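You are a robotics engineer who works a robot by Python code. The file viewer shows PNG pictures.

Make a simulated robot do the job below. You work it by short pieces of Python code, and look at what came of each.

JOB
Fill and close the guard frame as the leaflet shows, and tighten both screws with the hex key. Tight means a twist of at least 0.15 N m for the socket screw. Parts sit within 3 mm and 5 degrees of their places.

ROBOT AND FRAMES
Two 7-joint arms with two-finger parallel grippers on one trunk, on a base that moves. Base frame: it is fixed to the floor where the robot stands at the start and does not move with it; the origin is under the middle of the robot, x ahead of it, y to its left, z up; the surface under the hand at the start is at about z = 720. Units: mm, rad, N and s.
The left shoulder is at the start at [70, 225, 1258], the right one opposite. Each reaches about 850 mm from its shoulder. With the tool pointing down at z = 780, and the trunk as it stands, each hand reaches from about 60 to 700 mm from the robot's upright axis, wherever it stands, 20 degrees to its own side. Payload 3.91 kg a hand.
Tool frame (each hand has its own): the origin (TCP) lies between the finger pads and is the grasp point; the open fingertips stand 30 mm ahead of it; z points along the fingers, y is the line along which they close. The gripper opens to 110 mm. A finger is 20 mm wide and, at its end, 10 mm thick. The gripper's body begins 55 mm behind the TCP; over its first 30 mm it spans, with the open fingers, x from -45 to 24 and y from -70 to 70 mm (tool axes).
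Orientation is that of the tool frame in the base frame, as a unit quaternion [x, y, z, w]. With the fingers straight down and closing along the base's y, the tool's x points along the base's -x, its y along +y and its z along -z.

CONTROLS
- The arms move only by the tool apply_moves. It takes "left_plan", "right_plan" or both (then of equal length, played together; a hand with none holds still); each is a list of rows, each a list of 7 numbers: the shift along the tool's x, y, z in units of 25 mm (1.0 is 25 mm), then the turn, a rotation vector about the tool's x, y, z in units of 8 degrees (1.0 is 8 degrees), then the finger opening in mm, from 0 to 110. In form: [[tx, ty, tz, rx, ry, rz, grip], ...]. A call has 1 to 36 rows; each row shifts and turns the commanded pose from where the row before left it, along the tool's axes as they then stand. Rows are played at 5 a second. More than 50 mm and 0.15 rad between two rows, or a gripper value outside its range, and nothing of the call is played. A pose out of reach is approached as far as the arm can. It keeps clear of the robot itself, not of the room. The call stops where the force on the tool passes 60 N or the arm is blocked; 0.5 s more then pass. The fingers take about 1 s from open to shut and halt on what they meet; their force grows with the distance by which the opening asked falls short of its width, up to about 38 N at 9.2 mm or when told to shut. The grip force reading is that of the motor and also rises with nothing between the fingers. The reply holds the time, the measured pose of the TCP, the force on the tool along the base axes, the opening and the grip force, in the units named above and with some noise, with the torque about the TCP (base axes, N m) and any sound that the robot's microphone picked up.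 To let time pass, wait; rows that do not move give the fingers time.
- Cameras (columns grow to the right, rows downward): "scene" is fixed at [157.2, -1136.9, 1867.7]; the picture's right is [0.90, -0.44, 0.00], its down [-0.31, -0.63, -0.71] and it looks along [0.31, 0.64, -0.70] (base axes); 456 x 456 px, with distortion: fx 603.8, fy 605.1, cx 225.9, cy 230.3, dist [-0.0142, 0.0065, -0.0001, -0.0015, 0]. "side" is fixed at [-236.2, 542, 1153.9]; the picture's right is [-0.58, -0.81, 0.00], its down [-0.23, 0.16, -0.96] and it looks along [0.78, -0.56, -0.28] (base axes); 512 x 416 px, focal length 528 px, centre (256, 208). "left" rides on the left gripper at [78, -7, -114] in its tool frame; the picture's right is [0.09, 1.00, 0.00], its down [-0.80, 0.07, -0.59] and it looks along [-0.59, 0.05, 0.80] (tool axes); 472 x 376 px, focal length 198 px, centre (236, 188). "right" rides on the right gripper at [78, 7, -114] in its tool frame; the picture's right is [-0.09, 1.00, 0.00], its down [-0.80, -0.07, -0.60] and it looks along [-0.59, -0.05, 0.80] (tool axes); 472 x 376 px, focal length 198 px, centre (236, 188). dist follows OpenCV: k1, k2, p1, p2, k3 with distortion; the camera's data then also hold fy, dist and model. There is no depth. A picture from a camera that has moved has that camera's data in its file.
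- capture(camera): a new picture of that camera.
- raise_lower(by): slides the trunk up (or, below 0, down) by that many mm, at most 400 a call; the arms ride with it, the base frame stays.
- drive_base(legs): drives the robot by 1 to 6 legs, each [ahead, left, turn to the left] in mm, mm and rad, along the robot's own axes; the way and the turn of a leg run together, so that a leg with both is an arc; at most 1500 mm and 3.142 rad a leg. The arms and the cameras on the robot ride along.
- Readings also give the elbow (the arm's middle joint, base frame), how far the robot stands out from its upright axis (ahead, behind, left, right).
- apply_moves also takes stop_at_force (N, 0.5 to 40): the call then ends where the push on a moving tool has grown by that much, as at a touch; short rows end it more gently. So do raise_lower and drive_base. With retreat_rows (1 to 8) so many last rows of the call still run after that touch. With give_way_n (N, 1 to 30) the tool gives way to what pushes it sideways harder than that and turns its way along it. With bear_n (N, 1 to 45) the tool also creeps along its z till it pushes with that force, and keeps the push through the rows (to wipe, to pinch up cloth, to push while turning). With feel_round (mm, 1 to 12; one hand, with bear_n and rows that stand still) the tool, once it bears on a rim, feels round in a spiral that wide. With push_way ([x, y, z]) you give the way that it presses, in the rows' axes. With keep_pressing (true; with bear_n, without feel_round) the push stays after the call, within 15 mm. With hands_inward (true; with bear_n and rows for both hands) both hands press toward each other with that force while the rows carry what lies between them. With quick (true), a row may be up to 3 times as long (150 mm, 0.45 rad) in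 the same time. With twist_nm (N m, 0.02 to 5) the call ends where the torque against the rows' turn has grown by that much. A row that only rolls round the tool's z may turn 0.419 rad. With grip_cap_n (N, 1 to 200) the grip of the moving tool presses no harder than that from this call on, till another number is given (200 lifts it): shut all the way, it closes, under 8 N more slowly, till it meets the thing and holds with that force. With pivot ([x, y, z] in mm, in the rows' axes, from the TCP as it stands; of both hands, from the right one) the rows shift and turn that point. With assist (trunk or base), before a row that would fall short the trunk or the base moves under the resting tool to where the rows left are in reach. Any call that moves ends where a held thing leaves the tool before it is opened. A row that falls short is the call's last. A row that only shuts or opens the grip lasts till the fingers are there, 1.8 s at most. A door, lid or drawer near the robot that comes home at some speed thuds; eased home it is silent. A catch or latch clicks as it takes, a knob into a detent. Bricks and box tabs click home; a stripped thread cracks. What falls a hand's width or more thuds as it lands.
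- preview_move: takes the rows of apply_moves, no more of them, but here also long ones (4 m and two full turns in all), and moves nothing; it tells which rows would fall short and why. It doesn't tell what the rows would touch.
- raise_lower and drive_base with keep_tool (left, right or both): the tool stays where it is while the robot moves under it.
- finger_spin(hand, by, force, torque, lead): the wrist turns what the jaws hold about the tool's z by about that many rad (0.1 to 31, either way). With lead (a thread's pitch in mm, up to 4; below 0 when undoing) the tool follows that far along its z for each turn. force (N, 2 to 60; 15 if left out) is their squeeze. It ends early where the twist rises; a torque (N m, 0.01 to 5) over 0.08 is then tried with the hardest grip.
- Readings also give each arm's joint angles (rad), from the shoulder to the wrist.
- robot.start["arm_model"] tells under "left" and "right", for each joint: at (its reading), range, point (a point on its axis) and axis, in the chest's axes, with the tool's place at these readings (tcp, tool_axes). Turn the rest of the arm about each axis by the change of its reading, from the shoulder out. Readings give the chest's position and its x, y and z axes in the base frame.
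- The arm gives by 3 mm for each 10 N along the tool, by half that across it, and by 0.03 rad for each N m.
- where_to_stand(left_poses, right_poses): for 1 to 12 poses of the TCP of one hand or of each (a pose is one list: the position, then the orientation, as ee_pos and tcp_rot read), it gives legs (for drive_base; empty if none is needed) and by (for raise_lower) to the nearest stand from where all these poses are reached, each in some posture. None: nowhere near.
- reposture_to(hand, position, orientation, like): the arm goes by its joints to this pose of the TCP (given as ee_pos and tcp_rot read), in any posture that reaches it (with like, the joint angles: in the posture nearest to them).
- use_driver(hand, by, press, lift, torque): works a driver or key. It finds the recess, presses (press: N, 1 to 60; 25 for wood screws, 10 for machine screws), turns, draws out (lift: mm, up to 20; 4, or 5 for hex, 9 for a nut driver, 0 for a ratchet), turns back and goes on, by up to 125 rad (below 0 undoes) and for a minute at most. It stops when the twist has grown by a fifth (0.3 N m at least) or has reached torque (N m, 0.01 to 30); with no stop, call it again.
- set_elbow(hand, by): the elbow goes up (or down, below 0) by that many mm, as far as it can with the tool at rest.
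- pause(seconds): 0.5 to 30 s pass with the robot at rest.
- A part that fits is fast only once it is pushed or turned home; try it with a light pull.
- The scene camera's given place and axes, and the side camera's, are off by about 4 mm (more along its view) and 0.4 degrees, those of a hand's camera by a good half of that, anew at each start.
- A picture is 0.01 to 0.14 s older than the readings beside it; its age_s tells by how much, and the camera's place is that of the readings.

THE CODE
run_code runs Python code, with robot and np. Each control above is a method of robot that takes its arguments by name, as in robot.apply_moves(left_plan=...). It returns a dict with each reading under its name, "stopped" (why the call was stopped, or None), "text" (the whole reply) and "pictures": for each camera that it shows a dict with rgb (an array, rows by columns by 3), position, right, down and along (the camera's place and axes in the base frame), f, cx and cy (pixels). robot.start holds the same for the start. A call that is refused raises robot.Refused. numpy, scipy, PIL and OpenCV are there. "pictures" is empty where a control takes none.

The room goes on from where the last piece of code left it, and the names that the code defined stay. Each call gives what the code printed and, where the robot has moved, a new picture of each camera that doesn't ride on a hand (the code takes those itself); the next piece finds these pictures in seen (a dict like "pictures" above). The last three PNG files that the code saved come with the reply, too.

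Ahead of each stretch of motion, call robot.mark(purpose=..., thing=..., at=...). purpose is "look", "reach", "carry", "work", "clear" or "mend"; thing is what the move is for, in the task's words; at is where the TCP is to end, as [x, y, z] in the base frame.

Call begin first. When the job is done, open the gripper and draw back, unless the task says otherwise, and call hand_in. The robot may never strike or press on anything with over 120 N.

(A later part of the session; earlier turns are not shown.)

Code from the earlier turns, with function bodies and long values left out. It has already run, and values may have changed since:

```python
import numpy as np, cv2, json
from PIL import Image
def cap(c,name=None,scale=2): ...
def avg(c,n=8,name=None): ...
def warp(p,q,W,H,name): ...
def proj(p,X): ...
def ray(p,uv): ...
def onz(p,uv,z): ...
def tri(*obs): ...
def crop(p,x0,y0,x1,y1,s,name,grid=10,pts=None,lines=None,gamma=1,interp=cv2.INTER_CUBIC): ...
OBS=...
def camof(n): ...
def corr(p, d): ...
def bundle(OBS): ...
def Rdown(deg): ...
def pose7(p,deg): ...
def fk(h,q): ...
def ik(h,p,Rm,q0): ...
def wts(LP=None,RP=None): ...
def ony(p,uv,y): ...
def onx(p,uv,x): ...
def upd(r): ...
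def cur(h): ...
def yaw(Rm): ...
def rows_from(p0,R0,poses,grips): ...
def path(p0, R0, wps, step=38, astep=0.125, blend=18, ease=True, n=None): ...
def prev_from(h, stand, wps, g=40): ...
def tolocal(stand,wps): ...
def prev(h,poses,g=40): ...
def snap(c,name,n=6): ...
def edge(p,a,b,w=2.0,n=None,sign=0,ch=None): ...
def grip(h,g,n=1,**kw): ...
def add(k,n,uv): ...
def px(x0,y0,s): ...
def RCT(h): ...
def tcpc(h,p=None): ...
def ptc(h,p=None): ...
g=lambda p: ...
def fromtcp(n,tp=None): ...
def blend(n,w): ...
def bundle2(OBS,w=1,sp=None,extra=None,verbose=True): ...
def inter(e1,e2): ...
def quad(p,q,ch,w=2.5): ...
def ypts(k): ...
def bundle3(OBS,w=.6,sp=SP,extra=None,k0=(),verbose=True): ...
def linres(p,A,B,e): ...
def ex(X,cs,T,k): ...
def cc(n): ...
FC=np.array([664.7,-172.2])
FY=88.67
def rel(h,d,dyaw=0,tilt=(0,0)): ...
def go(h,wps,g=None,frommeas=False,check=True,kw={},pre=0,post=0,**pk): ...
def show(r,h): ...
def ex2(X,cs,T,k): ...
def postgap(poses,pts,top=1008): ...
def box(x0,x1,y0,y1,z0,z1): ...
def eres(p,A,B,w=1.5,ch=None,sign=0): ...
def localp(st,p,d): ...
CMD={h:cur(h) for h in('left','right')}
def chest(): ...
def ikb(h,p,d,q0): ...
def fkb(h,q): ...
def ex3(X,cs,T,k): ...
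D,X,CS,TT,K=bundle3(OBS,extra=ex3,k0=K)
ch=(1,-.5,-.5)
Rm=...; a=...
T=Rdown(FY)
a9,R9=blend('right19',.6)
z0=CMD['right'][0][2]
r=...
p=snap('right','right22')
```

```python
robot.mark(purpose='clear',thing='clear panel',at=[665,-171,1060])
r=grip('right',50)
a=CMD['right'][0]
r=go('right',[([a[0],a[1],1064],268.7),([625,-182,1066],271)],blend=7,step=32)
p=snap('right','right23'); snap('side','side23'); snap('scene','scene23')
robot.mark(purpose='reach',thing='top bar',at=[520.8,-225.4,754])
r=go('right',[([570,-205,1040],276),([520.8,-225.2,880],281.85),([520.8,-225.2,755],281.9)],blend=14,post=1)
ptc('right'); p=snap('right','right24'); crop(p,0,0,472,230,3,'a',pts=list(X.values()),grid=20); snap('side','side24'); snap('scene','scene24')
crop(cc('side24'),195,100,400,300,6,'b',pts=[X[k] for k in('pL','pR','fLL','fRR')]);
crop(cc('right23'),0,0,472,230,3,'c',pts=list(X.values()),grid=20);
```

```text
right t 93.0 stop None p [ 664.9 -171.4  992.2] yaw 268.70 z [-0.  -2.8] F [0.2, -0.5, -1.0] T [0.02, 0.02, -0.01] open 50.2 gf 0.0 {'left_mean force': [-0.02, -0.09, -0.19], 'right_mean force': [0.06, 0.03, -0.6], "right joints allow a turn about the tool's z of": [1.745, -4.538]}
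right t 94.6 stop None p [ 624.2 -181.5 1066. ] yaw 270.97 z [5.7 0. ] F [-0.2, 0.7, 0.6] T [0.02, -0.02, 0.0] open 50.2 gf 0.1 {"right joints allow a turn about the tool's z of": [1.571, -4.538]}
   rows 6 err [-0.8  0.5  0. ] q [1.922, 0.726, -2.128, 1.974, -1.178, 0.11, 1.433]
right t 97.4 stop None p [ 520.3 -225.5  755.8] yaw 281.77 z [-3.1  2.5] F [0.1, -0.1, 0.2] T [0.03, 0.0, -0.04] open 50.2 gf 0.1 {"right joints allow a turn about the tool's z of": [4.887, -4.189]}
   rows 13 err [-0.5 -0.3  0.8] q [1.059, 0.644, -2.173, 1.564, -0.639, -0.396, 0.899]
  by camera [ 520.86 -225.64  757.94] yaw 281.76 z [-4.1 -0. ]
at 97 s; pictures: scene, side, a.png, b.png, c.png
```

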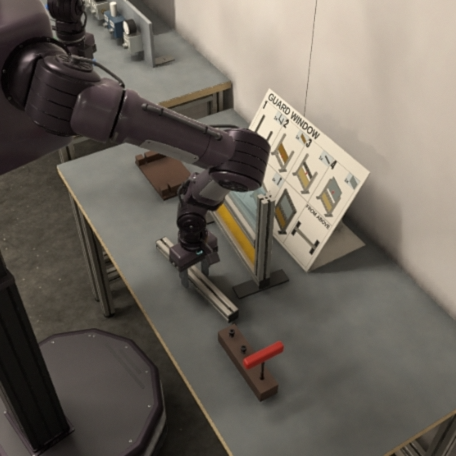

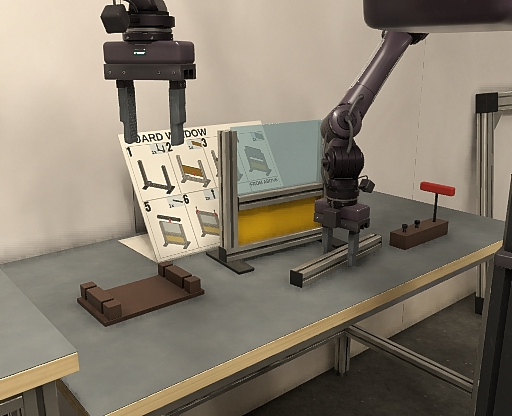

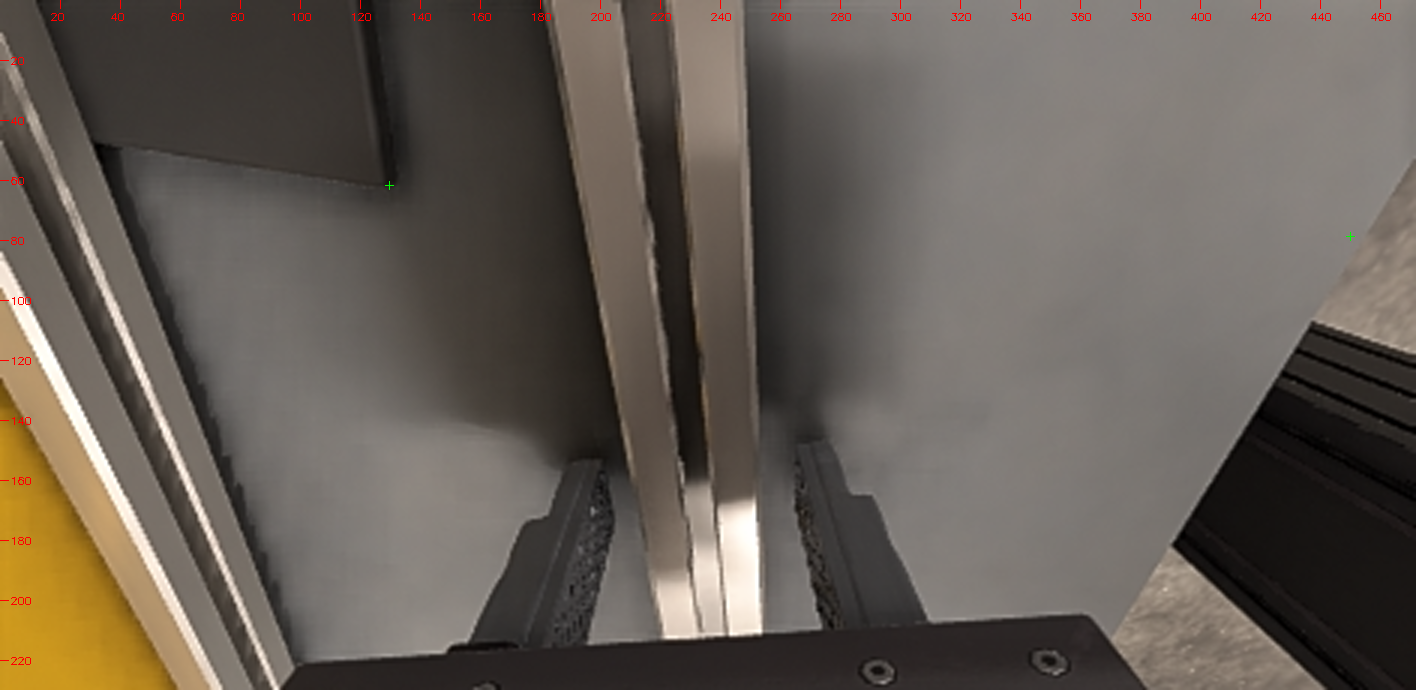

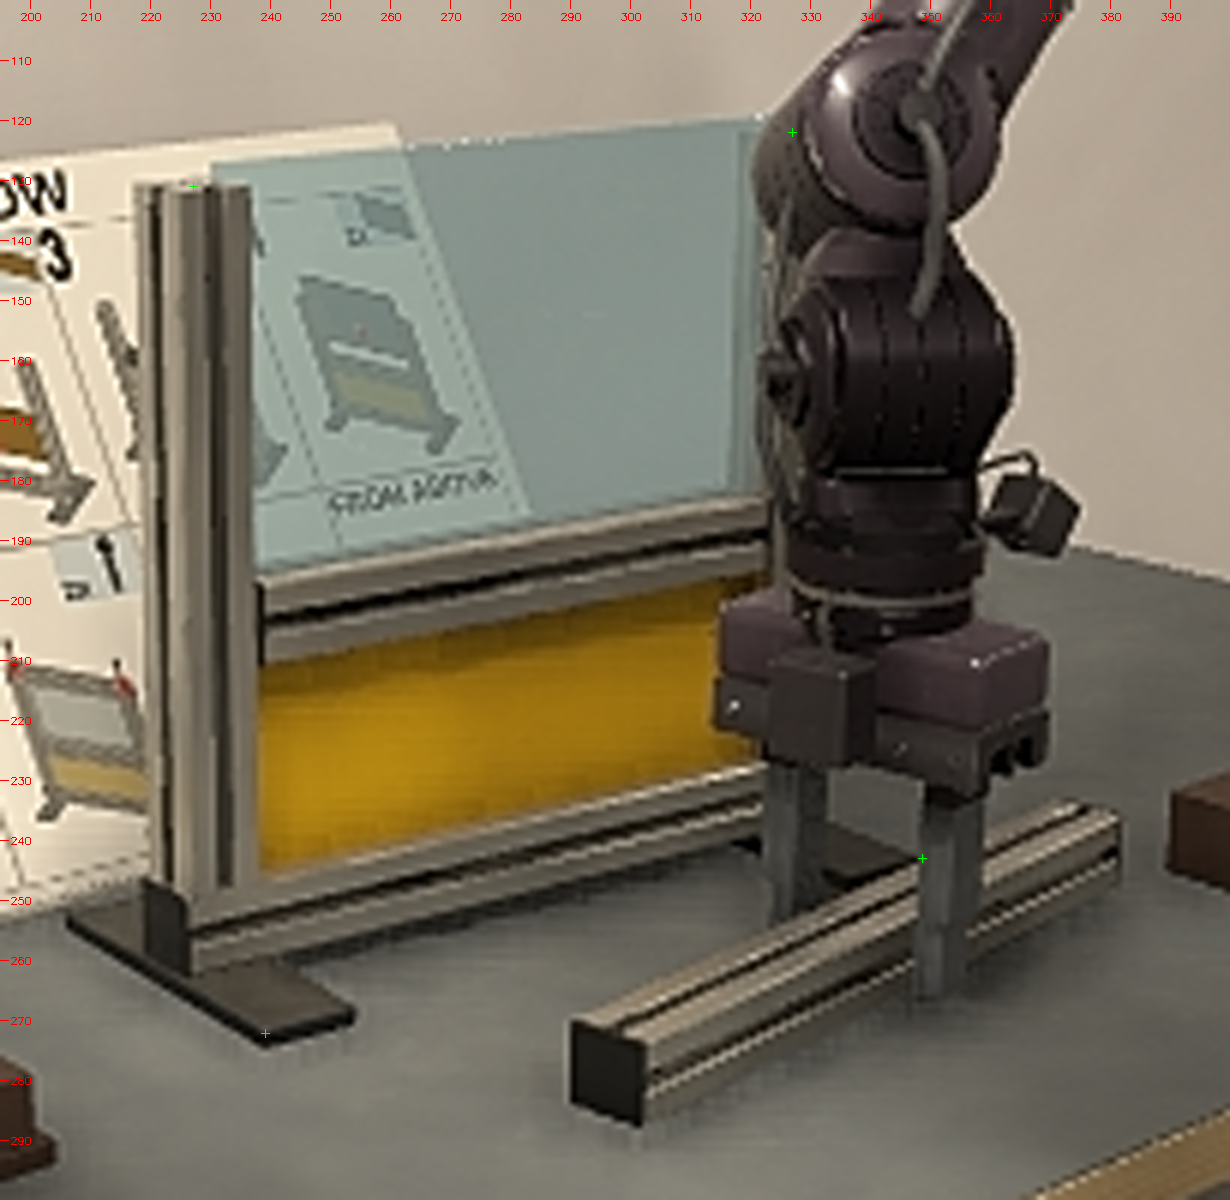

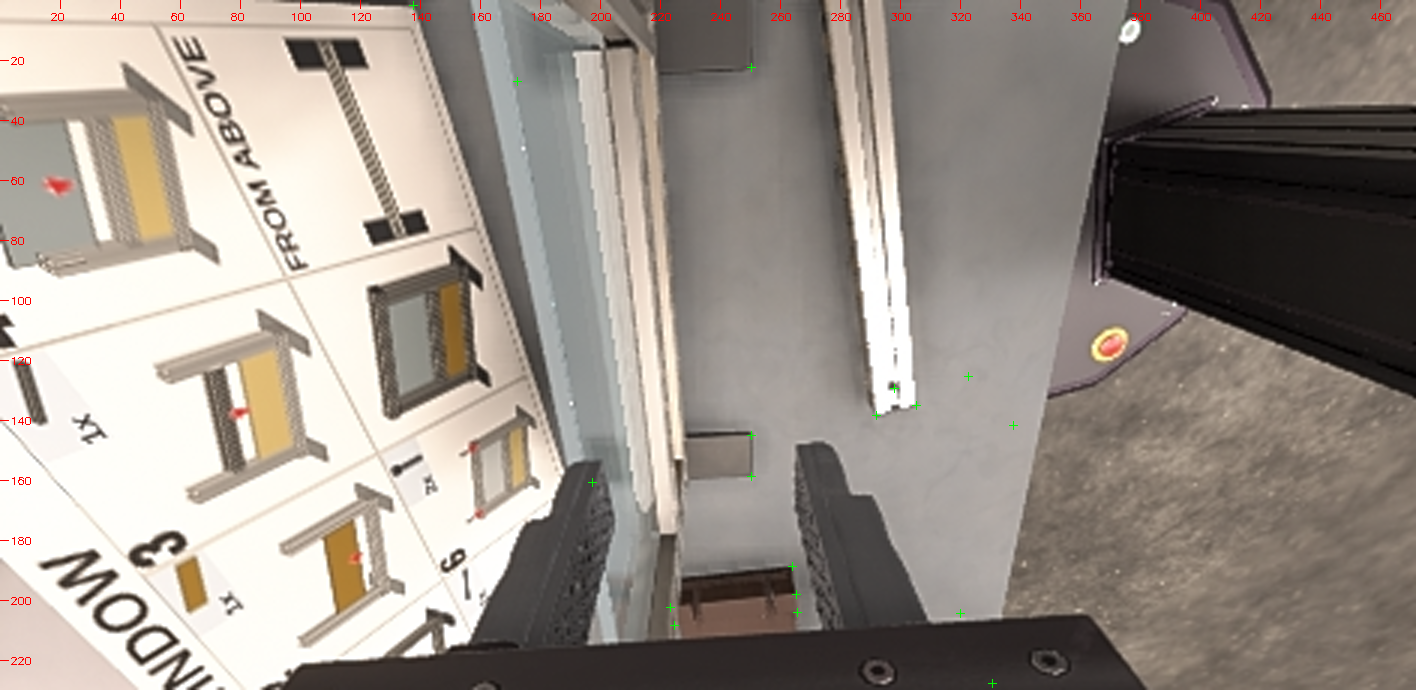

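```python
r=grip('right',0); ptc('right'); snap('right','right25'); snap('side','side25'); snap('scene','scene25')
assert 28<r['right_opening']<32
robot.mark(purpose='carry',thing='top bar',at=[665,-171.5,1044])
barpts=[[x,y,37] for x in np.linspace(-152,152,16) for y in(-15,15)]
W=[([521,-225,810],281.9),([575,-200,1082],273),([665.1,-171.3,1084],268.68),([665.1,-171.3,1058],268.68)]
print(postgap(path(*CMD['right'],W,n=150,blend=10)[:-4],barpts))
r=go('right',W,blend=9,post=2)
ptc('right'); p=snap('right','right26'); snap('scene','scene26'); snap('side','side26')
crop(p,0,0,472,230,3,'a',pts=list(X.values()),grid=20);
a,Rm=blend('right26',.5); bx=box(-152,152,-15,15,6.5,36.5)@Rm.T+a
Image.fromarray(np.vstack([crop(cc('side26'),210,95,345,145,10,None),crop(cc('side26'),210,95,345,145,10,None,lines=bx)])).save('b.png')
Image.fromarray(np.hstack([crop(cc('scene26'),200,105,285,215,8,None),crop(cc('scene26'),200,105,285,215,8,None,lines=bx)])).save('c.png')
```

```text
right t 98.4 stop None p [ 521.8 -225.7  755.5] yaw 281.77 z [-4.4  1. ] F [-1.4, 0.6, 0.5] T [-0.25, -0.09, -0.07] open 30.0 gf 38.2 {'left_mean force': [-0.16, 0.08, -0.03], 'right_mean force': [-0.24, -0.16, 0.16], "right joints allow a turn about the tool's z of": [4.887, -4.189]}
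  by camera [ 520.09 -225.39  755.78] yaw 281.75 z [-4.8  0.5]
22.423975635541865
right t 101.7 stop None p [ 666.2 -172.  1058. ] yaw 268.87 z [0. 0.] F [0.4, 0.5, -3.0] T [0.0, -0.03, 0.0] open 30.0 gf 38.2 {'left_mean force': [0.23, -0.19, 0.16], 'right_mean force': [0.4, 0.16, -3.06], "right joints allow a turn about the tool's z of": [1.745, -4.538]}
   rows 16 err [ 1.1 -0.7  0. ] q [1.822, 0.675, -2.047, 1.785, -1.216, 0.119, 1.356]
  by camera [ 666.91 -171.19 1059.  ] yaw 268.87 z [ 2.4 -0.3]
at 102 s; pictures: scene, side, a.png, b.png, c.png
```

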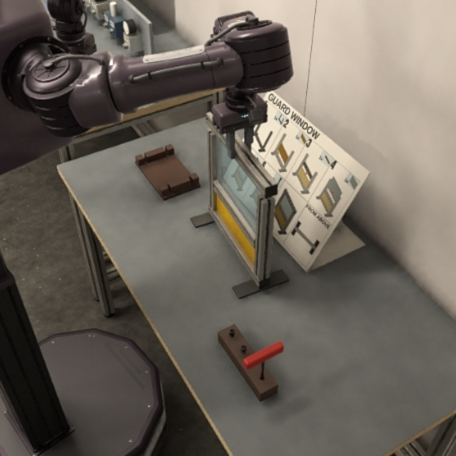

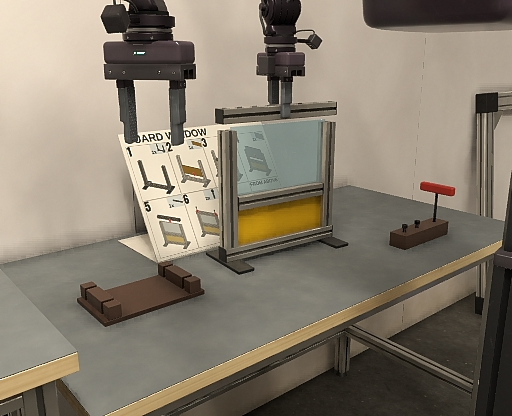

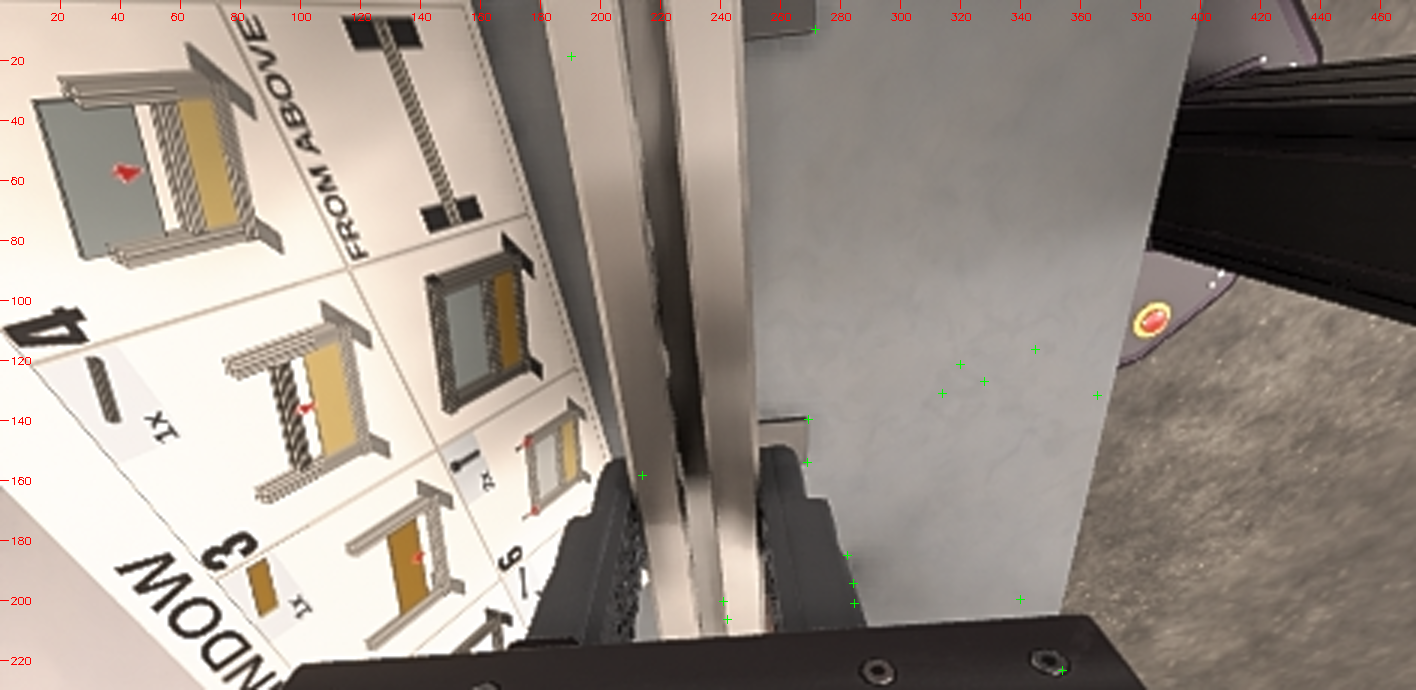

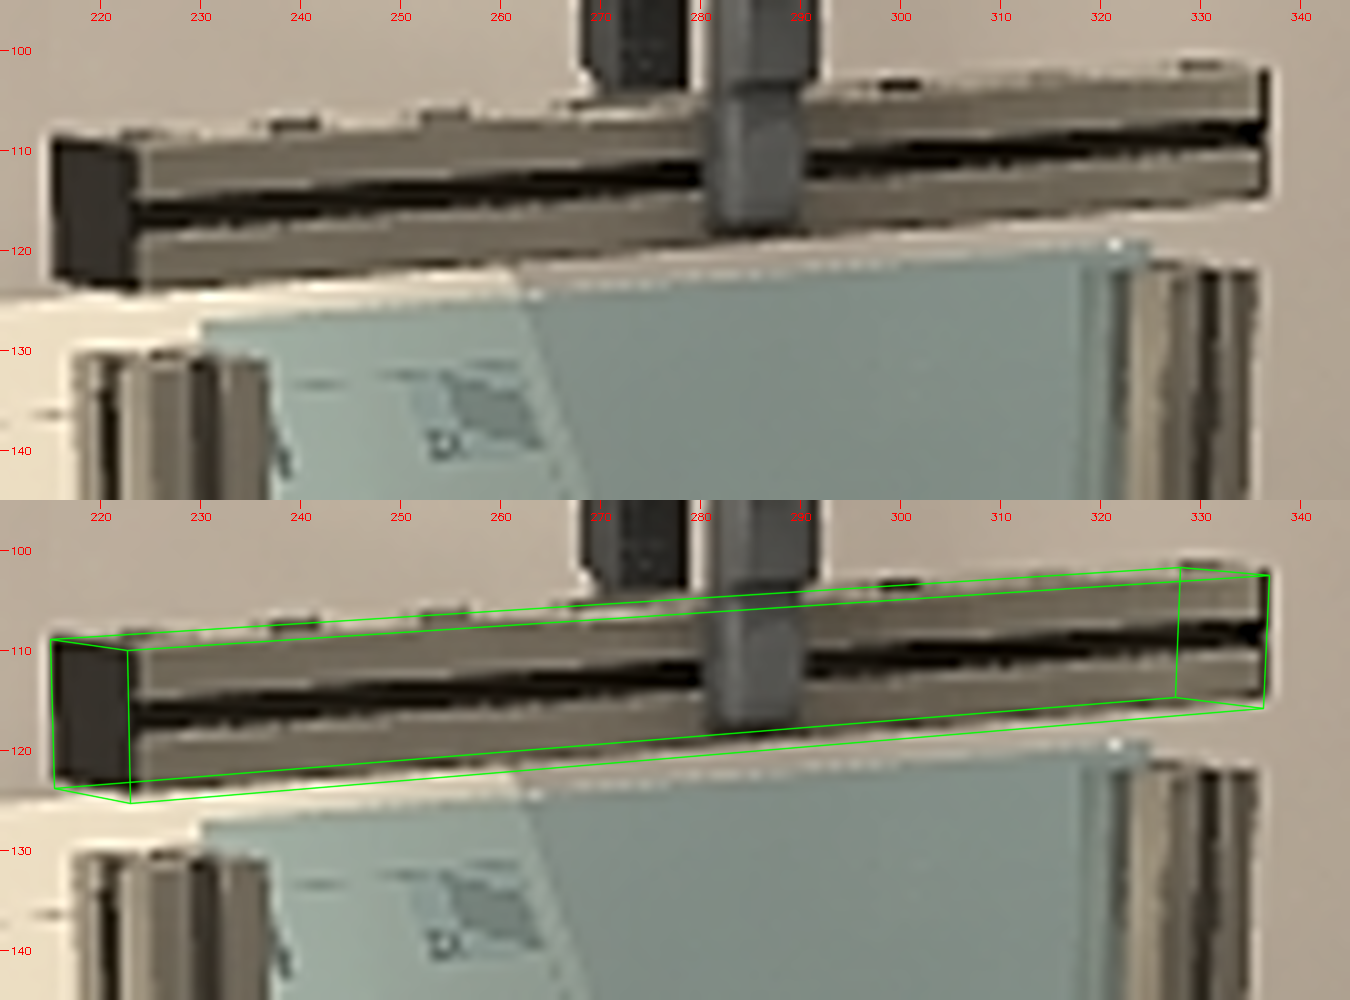

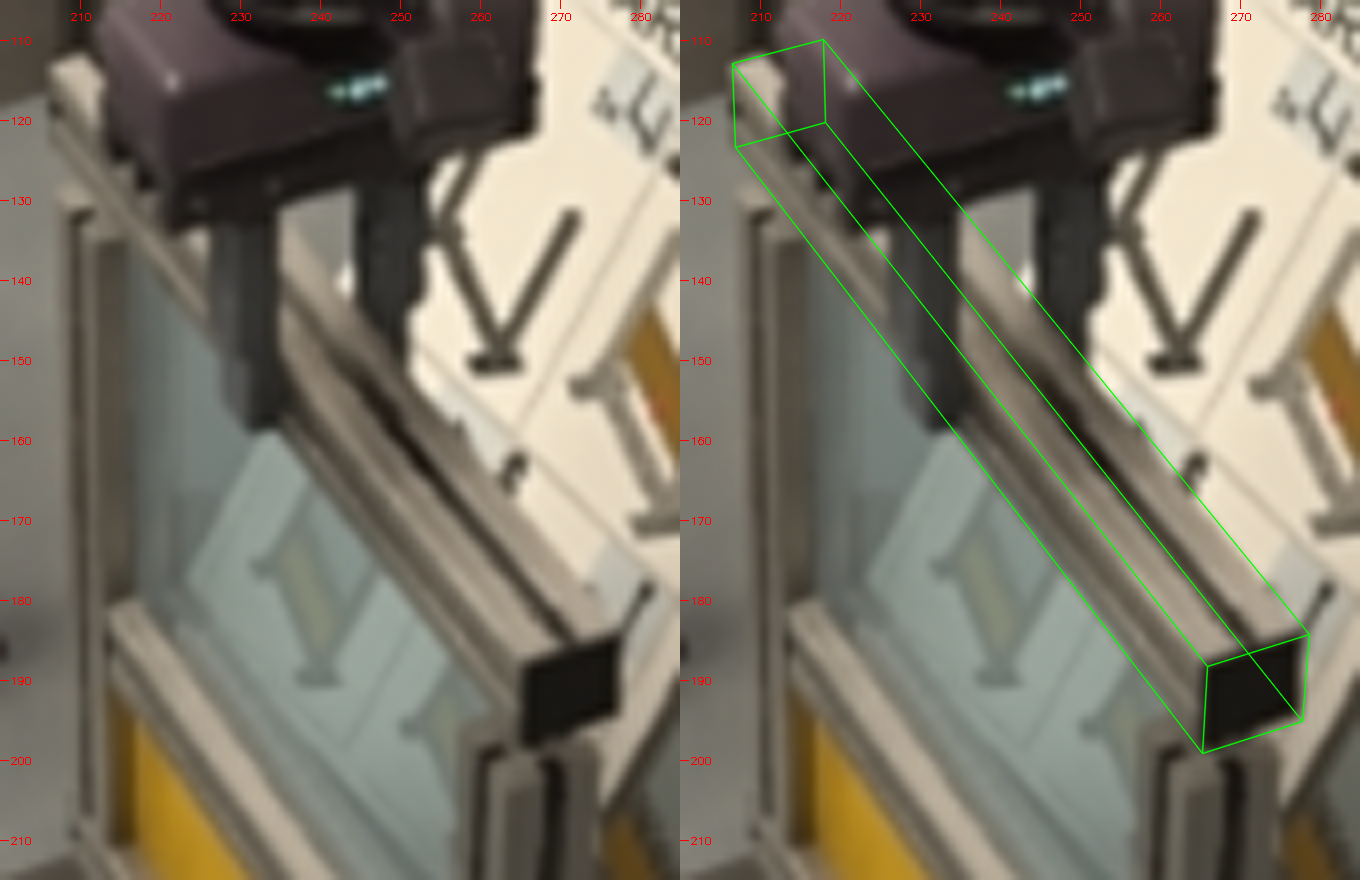

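```python
def ex4(X,cs,T,k):
    a,Rm=T['right19']
    return np.r_[ex3(X,cs,T,k),linres(cs['right19'],a+Rm@[88,-2.9,-20.7],a+Rm@[35,-2.9,-20.7],e19a)/.35,linres(cs['right19'],a+Rm@[88,2.9,133],a+Rm@[35,2.9,133],e19b)/.35]
p=cc('right19'); e19a=edge(p,proj(p,a9+R9@[88,-2.9,-20.7])-[1.5,0],proj(p,a9+R9@[35,-2.9,-20.7])-[1,0],2.5,ch=ch); e19b=edge(p,proj(p,a9+R9@[88,2.9,133]),proj(p,a9+R9@[35,2.9,133]),2.5,ch=ch)
n='right20'; f=px(160,0,7)
add('fRB1',n,f(264,167)); add('fRL',n,f(728,119)); add('fLR',n,f(728,886)); add('fLL',n,f(731,979)); add('fLB',n,f(395,1007)); add('lfR',n,f(68,28)); add('tLB',n,f(993,830)); add('tLF',n,f(1077,806))
D,X,CS,TT,K=bundle3(OBS,extra=ex4,k0=K,verbose=False); print(X['pL'],X['pR'],D['right'])
def barmeas(i,zb):
    T=Rdown(FY); c=np.r_[(X['pL']+X['pR'])[:2]/2,zb]; ct=(X['pL']+X['pR'])/2
    p=cc('side'+i); print('side px/mm',proj(p,c+[1,0,0])-proj(p,c),proj(p,c+[0,1,0])-proj(p,c))
    for s in(1,-1): print(' side',s,'bar',eres(p,c+T@[s*152,s*15,-27],c+T@[s*152,s*15,-3])[0].round(2),'post',eres(p,ct+T@[s*149.5,s*14.5,4],ct+T@[s*149.5,s*14.5,110])[0].round(2))
    print(' side bottom',[eres(p,c+T@[x0,-15,0],c+T@[x1,-15,0]) for x0,x1 in((130,30),(-30,-130))])
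    p=cc('scene'+i); print('scene px/mm',proj(p,c+[1,0,0])-proj(p,c),proj(p,c+[0,1,0])-proj(p,c),proj(p,c+[0,0,1])-proj(p,c))
    for s in(1,-1): print(' scene cap side',s,eres(p,c+T@[-152,s*15,-26],c+T@[-152,s*15,-4]),'top/bot',eres(p,c+T@[-152,-10,-15+s*15],c+T@[-152,10,-15+s*15]))
    cb=np.r_[c[:2],X['pL'][2]-281]
    for s in(1,-1): print(' scene low cap side',s,eres(p,cb+T@[-152,s*15,-26],cb+T@[-152,s*15,-4]),'top/bot',eres(p,cb+T@[-152,-10,-15+s*15],cb+T@[-152,10,-15+s*15]))
    print(' scene post slot',eres(p,ct+T@[-150,-4,10],ct+T@[-150,-4,100]),eres(p,ct+T@[-150,4,10],ct+T@[-150,4,100]),eres(p,ct+T@[-149.5,14.5,3],ct+T@[-149.5,14.5,20]))
barmeas('26',1023)
```

```text
[ 667.4   -37.09 1007.34] [ 661.57 -307.   1007.31] [ 1.99  0.4  -1.56  0.   -0.   -0.  ]
side px/mm [-0.29 -0.04] [-0.36  0.03]
 side 1 bar -0.76 post -0.11
 side -1 bar -0.47 post -0.32
 side bottom [array([0.  , 0.03]), array([-0.01, -0.15])]
scene px/mm [ 0.39 -0.12] [-0.2  -0.24] [ 0.01 -0.35]
 scene cap side 1 [0.47 0.04] top/bot [-0.04 -0.13]
 scene cap side -1 [0.46 0.03] top/bot [-0.1  -0.31]
 scene low cap side 1 [-0.19 -0.01] top/bot [0.5  1.37]
 scene low cap side -1 [-0.02 -0.  ] top/bot [-0.24 -0.67]
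 scene post slot [-0.01 -0.  ] [-0.34 -0.02] [0.19 0.01]
at 102 s; pictures: none, as the robot has not moved
```

```python
r=go('right',[rel('right',[-1.0,0,-4]),rel('right',[-1.0,0,-19])],n=9,ease=False,blend=0,kw=dict(stop_at_force=5))
ptc('right'); snap('right','right27'); snap('scene','scene27'); snap('side','side27')
barmeas('27',1007.4)
crop(cc('side27'),210,95,345,145,10,'b'); crop(cc('scene27'),200,105,285,225,9,'c');
```

```text
right t 104.2 stop stopped in row 9 (right hand): the force on the tool changed by as much as was asked; the commanded pose now lies on the row's line, as far along as the tool got p [ 666.  -172.  1043.8] yaw 268.87 z [-1.4  1.4] F [0.1, 0.4, -0.7] T [0.23, 0.01, -0.04] open 30.0 gf 38.5 {"right joints allow a turn about the tool's z of": [1.745, -4.538]}
   rows 9 err [ 1.9 -0.7  0. ] q [1.787, 0.672, -2.054, 1.772, -1.194, 0.096, 1.349]
  by camera [ 665.42 -173.03 1044.24] yaw 268.81 z [1.8 2.9]
side px/mm [-0.29 -0.05] [-0.36  0.03]
 side 1 bar -0.65 post -0.1
 side -1 bar -0.3 post -0.33
 side bottom [array([-0.03, -0.28]), array([-0.03, -0.28])]
scene px/mm [ 0.39 -0.12] [-0.2  -0.24] [ 0.01 -0.35]
 scene cap side 1 [0.06 0.  ] top/bot [-0.08 -0.25]
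 scene cap side -1 [0.09 0.01] top/bot [-0.15 -0.49]
 scene low cap side 1 [-0.15 -0.01] top/bot [0.5  1.37]
 scene low cap side -1 [-0.04 -0.  ] top/bot [-0.24 -0.67]
 scene post slot [-0.01 -0.  ] [-0.31 -0.02] [0.25 0.02]
at 104 s; pictures: scene, side, b.png, c.png
```

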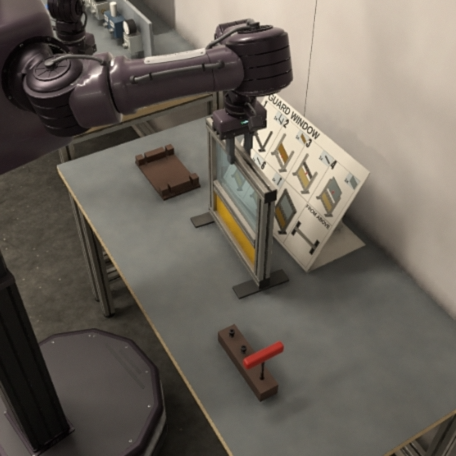

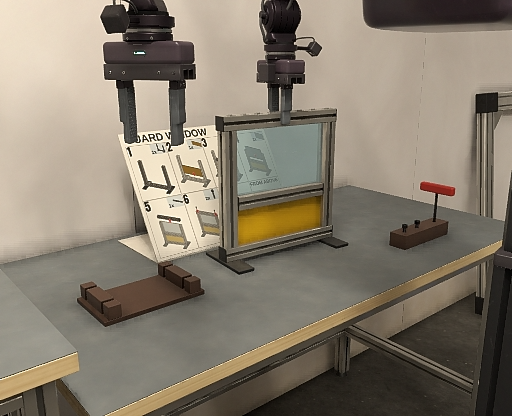

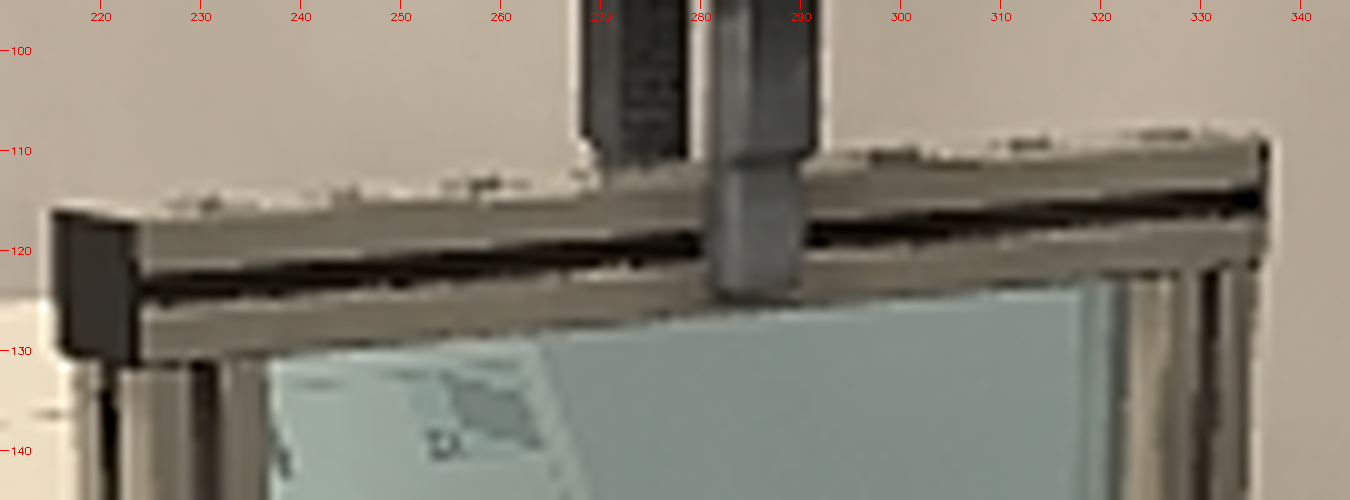

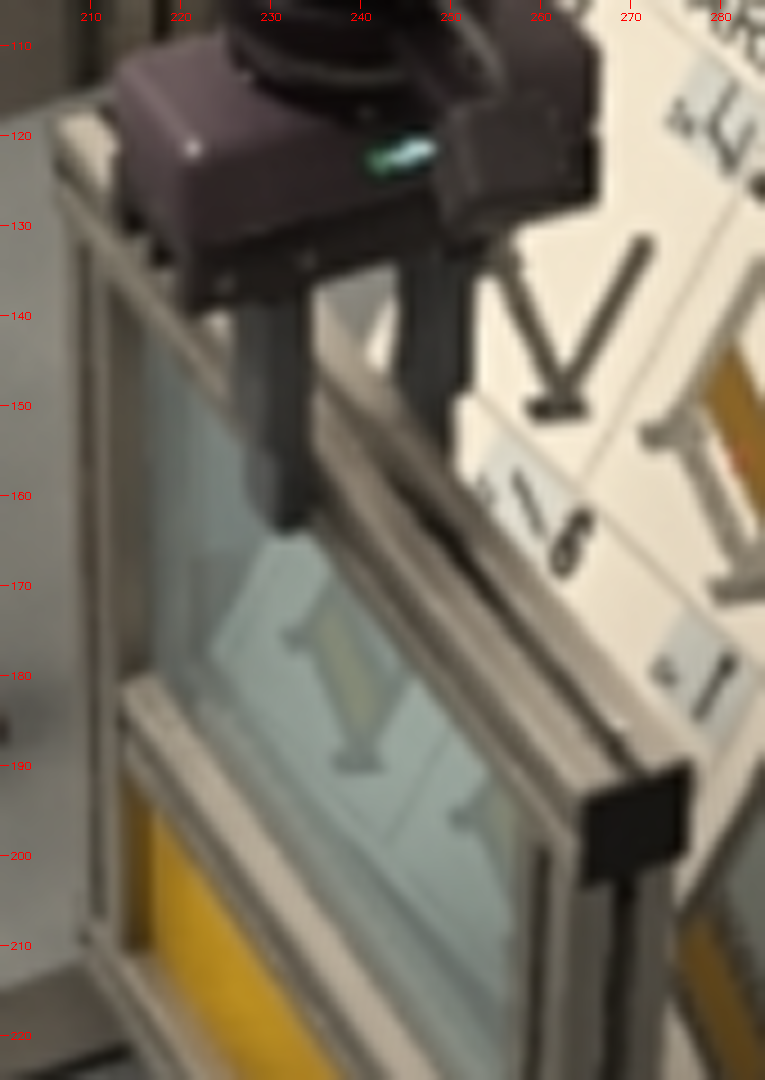

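```python
robot.mark(purpose='clear',thing='top bar',at=[664,-172,1082])
r=grip('right',46)
a=CMD['right'][0]
r=go('right',[([a[0],a[1],1084],268.7),([645,-290,1086],268.7)],blend=7,step=34,post=1,g=lambda n:[46]*3+[30]*(n-3))
ptc('right'); p=snap('right','right28'); snap('scene','scene28'); snap('side','side28')
barmeas('28',1007.4)
crop(p,0,0,472,230,3,'a',pts=list(X.values()),grid=20); crop(p,165,45,275,150,11,'b',pts=[X['pR']+[0,0,22]]);
crop(cc('side28'),210,95,345,145,10,'c');
```

```text
right t 104.9 stop None p [ 663.6 -170.9 1042.3] yaw 268.87 z [-1.4  1.4] F [-0.3, 0.2, -0.2] T [0.0, 0.01, 0.05] open 45.7 gf 0.0 {'left_mean force': [-0.08, -0.16, 0.24], 'right_mean force': [0.22, 0.15, -0.24], "right joints allow a turn about the tool's z of": [1.745, -4.538]}
right t 106.8 stop None p [ 646.9 -290.4 1085.9] yaw 268.79 z [0.  2.8] F [-0.3, -0.3, 0.0] T [0.01, 0.03, -0.01] open 29.8 gf 0.1 {"right joints allow a turn about the tool's z of": [1.745, -4.189]}
   rows 8 err [ 1.9 -0.4 -0.1] q [1.974, 1.079, -2.114, 1.986, -1.323, 0.096, 1.141]
  by camera [ 646.82 -290.76 1085.45] yaw 268.80 z [1.7 1.8]
side px/mm [-0.29 -0.05] [-0.36  0.03]
 side 1 bar -0.66 post -0.11
 side -1 bar -0.27 post -0.32
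 side bottom [array([-0.03, -0.29]), array([-0.02, -0.22])]
scene px/mm [ 0.39 -0.12] [-0.2  -0.24] [ 0.01 -0.35]
 scene cap side 1 [-0.04 -0.  ] top/bot [-0.05 -0.17]
 scene cap side -1 [-0.05 -0.  ] top/bot [-0.15 -0.47]
 scene low cap side 1 [-0.16 -0.01] top/bot [0.5  1.37]
 scene low cap side -1 [-0.04 -0.  ] top/bot [-0.25 -0.68]
 scene post slot [-0.01 -0.  ] [-0.32 -0.02] [0.27 0.02]
at 107 s; pictures: scene, side, a.png, b.png, c.png
```

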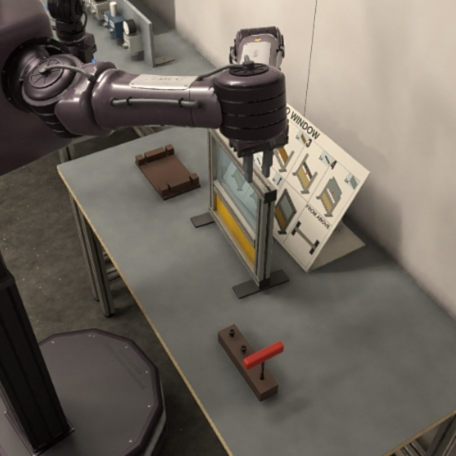

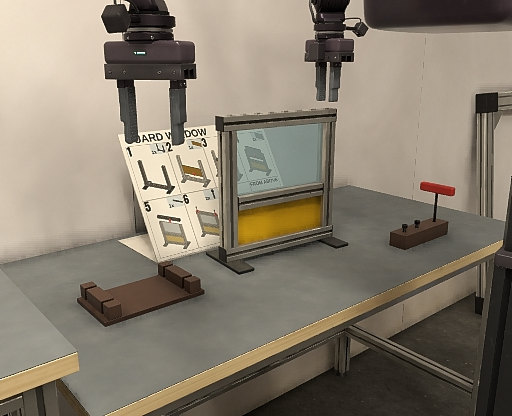

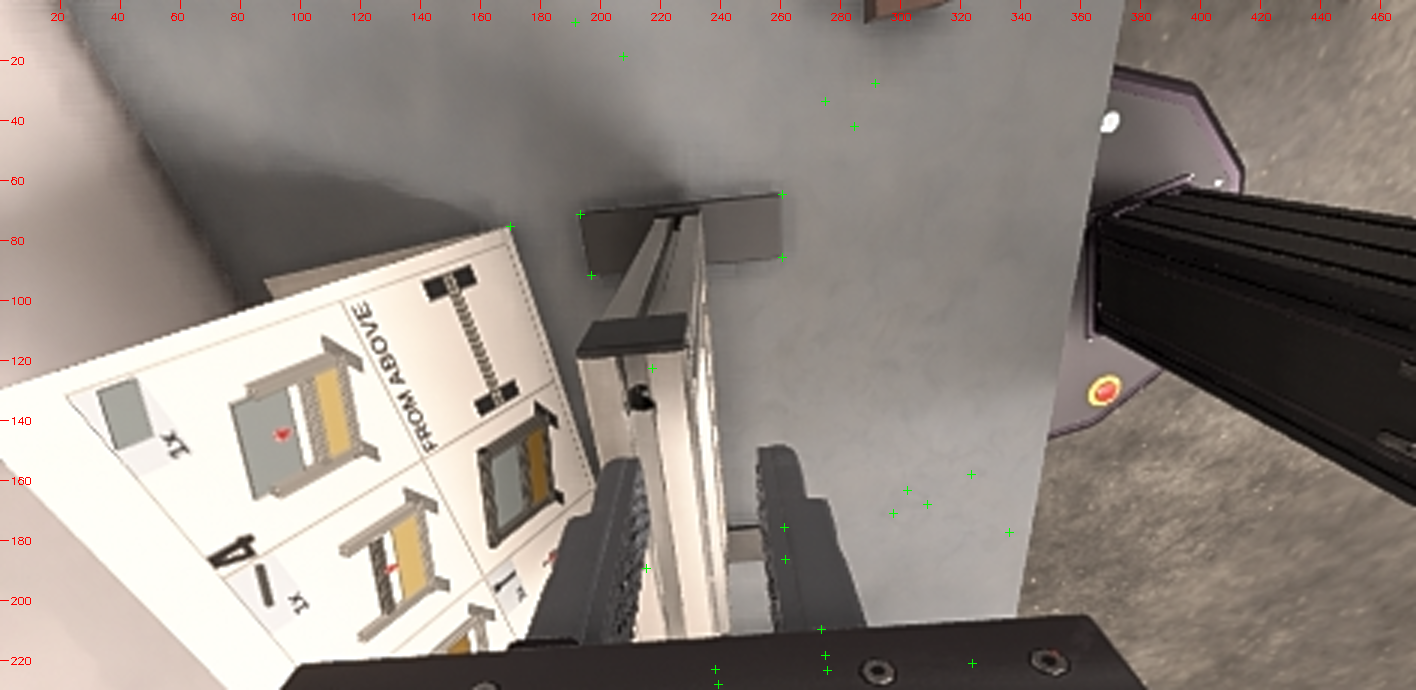

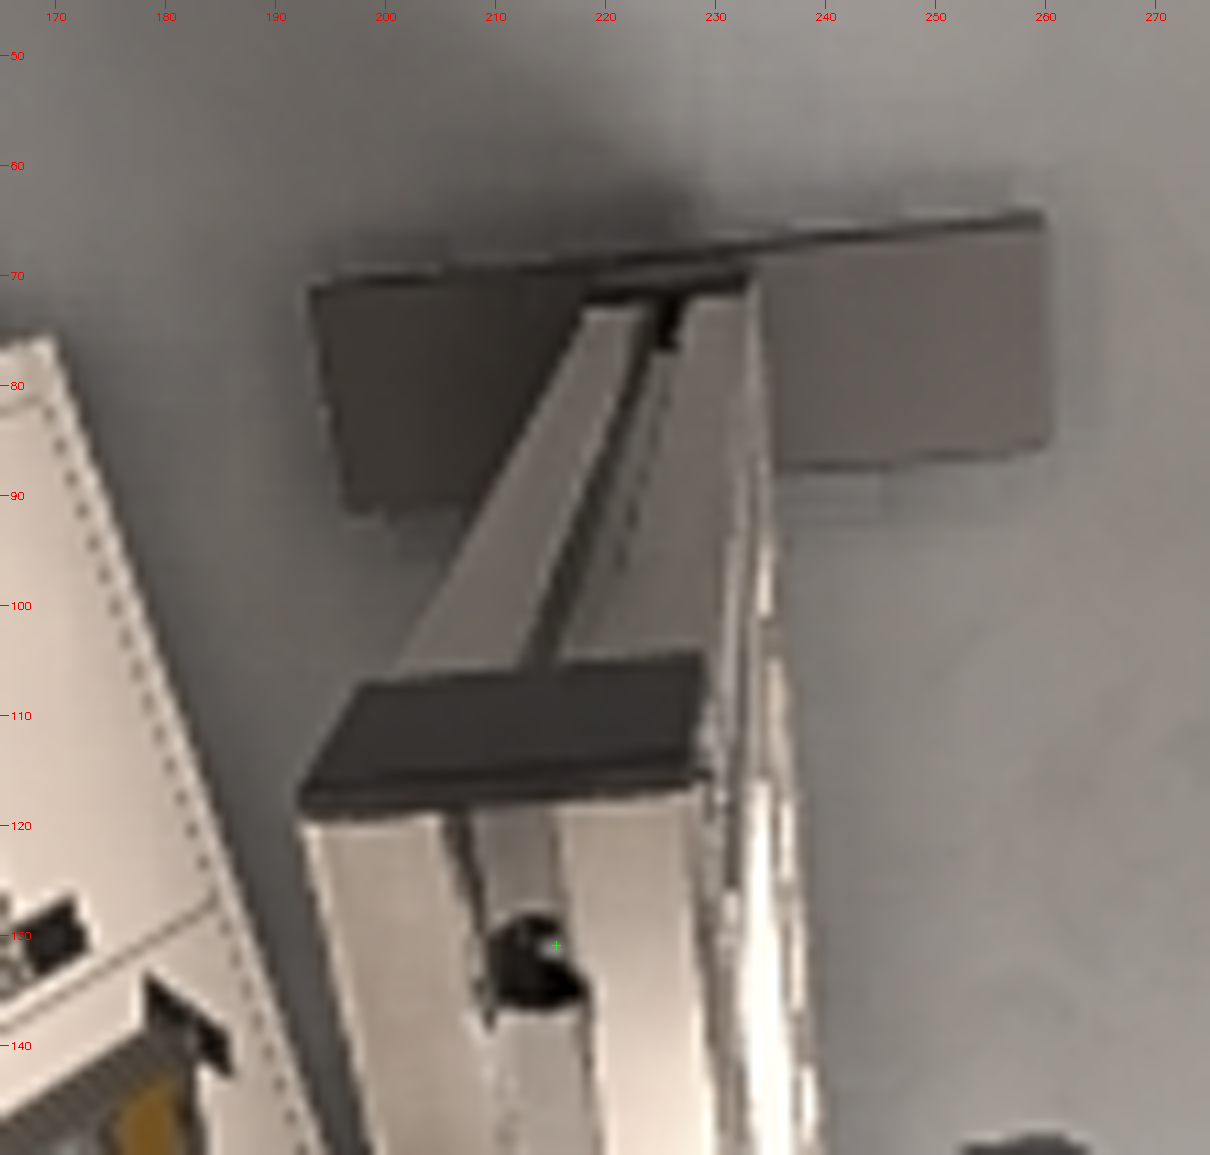

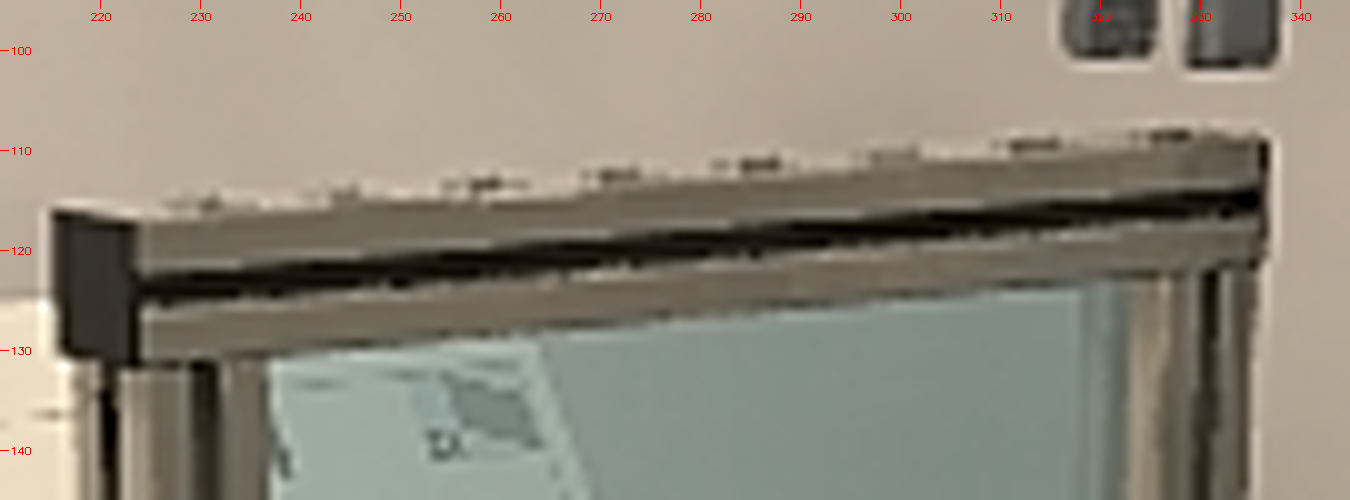

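```python
p=cc('right28'); T=Rdown(FY); c=X['pR']; f=px(165,45,11); zt=c[2]+30
def onplane(p,uv,c,nrm):
    d=ray(p,uv); return p['position']+d*((c-p['position'])@nrm)/(d@nrm)
for nm,uv in (('alu end far',(300,822)),('alu end near',(700,785)),('slot far',(442,815)),('slot near',(556,800)),('slot far2',(497,1140)),('slot near2',(604,1140)),('cap far',(298,793))): print(nm,T.T@(onz(p,f(*uv),zt)-c))
for nm,uv in (('cap bot far',(358,686)),('cap bot near',(705,651))): print(nm,T.T@(onz(p,f(*uv),c[2])-c))
for nm,uv in (('hole t',(533,913)),('hole b',(540,1011)),('hole l',(484,958)),('hole r',(586,985)),('floor far',(472,820))): print(nm,T.T@(onz(p,f(*uv),zt-8)-c))
for nm,uv in (('post far',(395,672)),('post slot far',(521,662)),('post slot near',(603,655)),('post far low',(586,310)),('slot far low',(647,305)),('slot near low',(686,302))): print(nm,T.T@(onplane(p,f(*uv),c+T@[-15,0,0],T[:,0])-c))
p=cc('right18'); f=px(330,75,8)
for uv in ((381,925),(470,908),(440,884),(410,950)): print(onz(p,f(*uv),X['s2'][2])-X['s2'])
print(X['s1'],X['s2'],X['kb'],X['b1'],X['b2'],onz(p,f(362,852),X['kb'][2]))
```

```text
alu end far [-13.84  16.45 -30.  ]
alu end near [-14.02 -13.48 -30.  ]
slot far [-13.46   5.83 -30.  ]
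slot near [-13.83  -2.76 -30.  ]
slot far2 [ 12.79   6.01 -30.  ]
slot near2 [ 13.52  -2.66 -30.  ]
cap far [-15.95  16.14 -30.  ]
cap bot far [-15.81  16.46   0.  ]
cap bot near [-16.12 -13.18   0.  ]
hole t [ -2.79   1.41 -22.  ]
hole b [  5.37   2.08 -22.  ]
hole l [  0.55   5.93 -22.  ]
hole r [  3.49  -1.99 -22.  ]
floor far [-10.49   5.02 -22.  ]
post far [-15.    14.46   7.02]
post slot far [-15.     3.26   6.56]
post slot near [-15.    -3.95   6.44]
post far low [-15.    15.62 251.06]
slot far low [-15.     4.65 249.64]
slot near low [-15.    -2.33 248.47]
[5.99 2.16 0.  ]
[-5.95 -2.56  0.  ]
[ 1.22 -6.34  0.  ]
[-1.21  6.31  0.  ]
[ 517.13 -432.16  770.9 ] [ 520.36 -481.99  770.91] [ 525.71 -557.11  754.17] [ 549.4  -585.27  753.48] [ 505.57 -588.32  753.67] [ 521.18 -482.83  754.17]
at 107 s; pictures: none, as the robot has not moved
```

```python
robot.mark(purpose='reach',thing='first screw',at=[517.3,-432.1,793])
r=go('right',[([570,-385,1070],268.7),([517.3,-432.1,920],268.7),([517.3,-432.1,835],268.7)],blend=16,post=1,g=30)
ptc('right'); p=snap('right','right29'); snap('scene','scene29'); snap('side','side29')
crop(p,0,0,472,230,3,'a',pts=list(X.values()),grid=20); crop(p,195,100,275,170,14,'b',pts=[X['s1']],gamma=.7);
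crop(cc('side29'),370,165,465,255,11,'c',pts=[X['s1'],X['s2']],gamma=.7);
```

```text
right t 110.3 stop None p [ 518.2 -431.7  833.3] yaw 268.79 z [0.  2.8] F [0.7, 0.0, 0.9] T [0.0, 0.03, -0.01] open 29.8 gf 0.0 {"right joints allow a turn about the tool's z of": [2.443, -3.665]}
   rows 13 err [ 0.9  0.4 -1.7] q [1.166, 1.374, -2.169, 1.831, -0.597, -0.291, 0.599]
  by camera [ 518.2  -433.94  834.75] yaw 268.75 z [0.1 2. ]
at 110 s; pictures: scene, side, a.png, b.png, c.png
```

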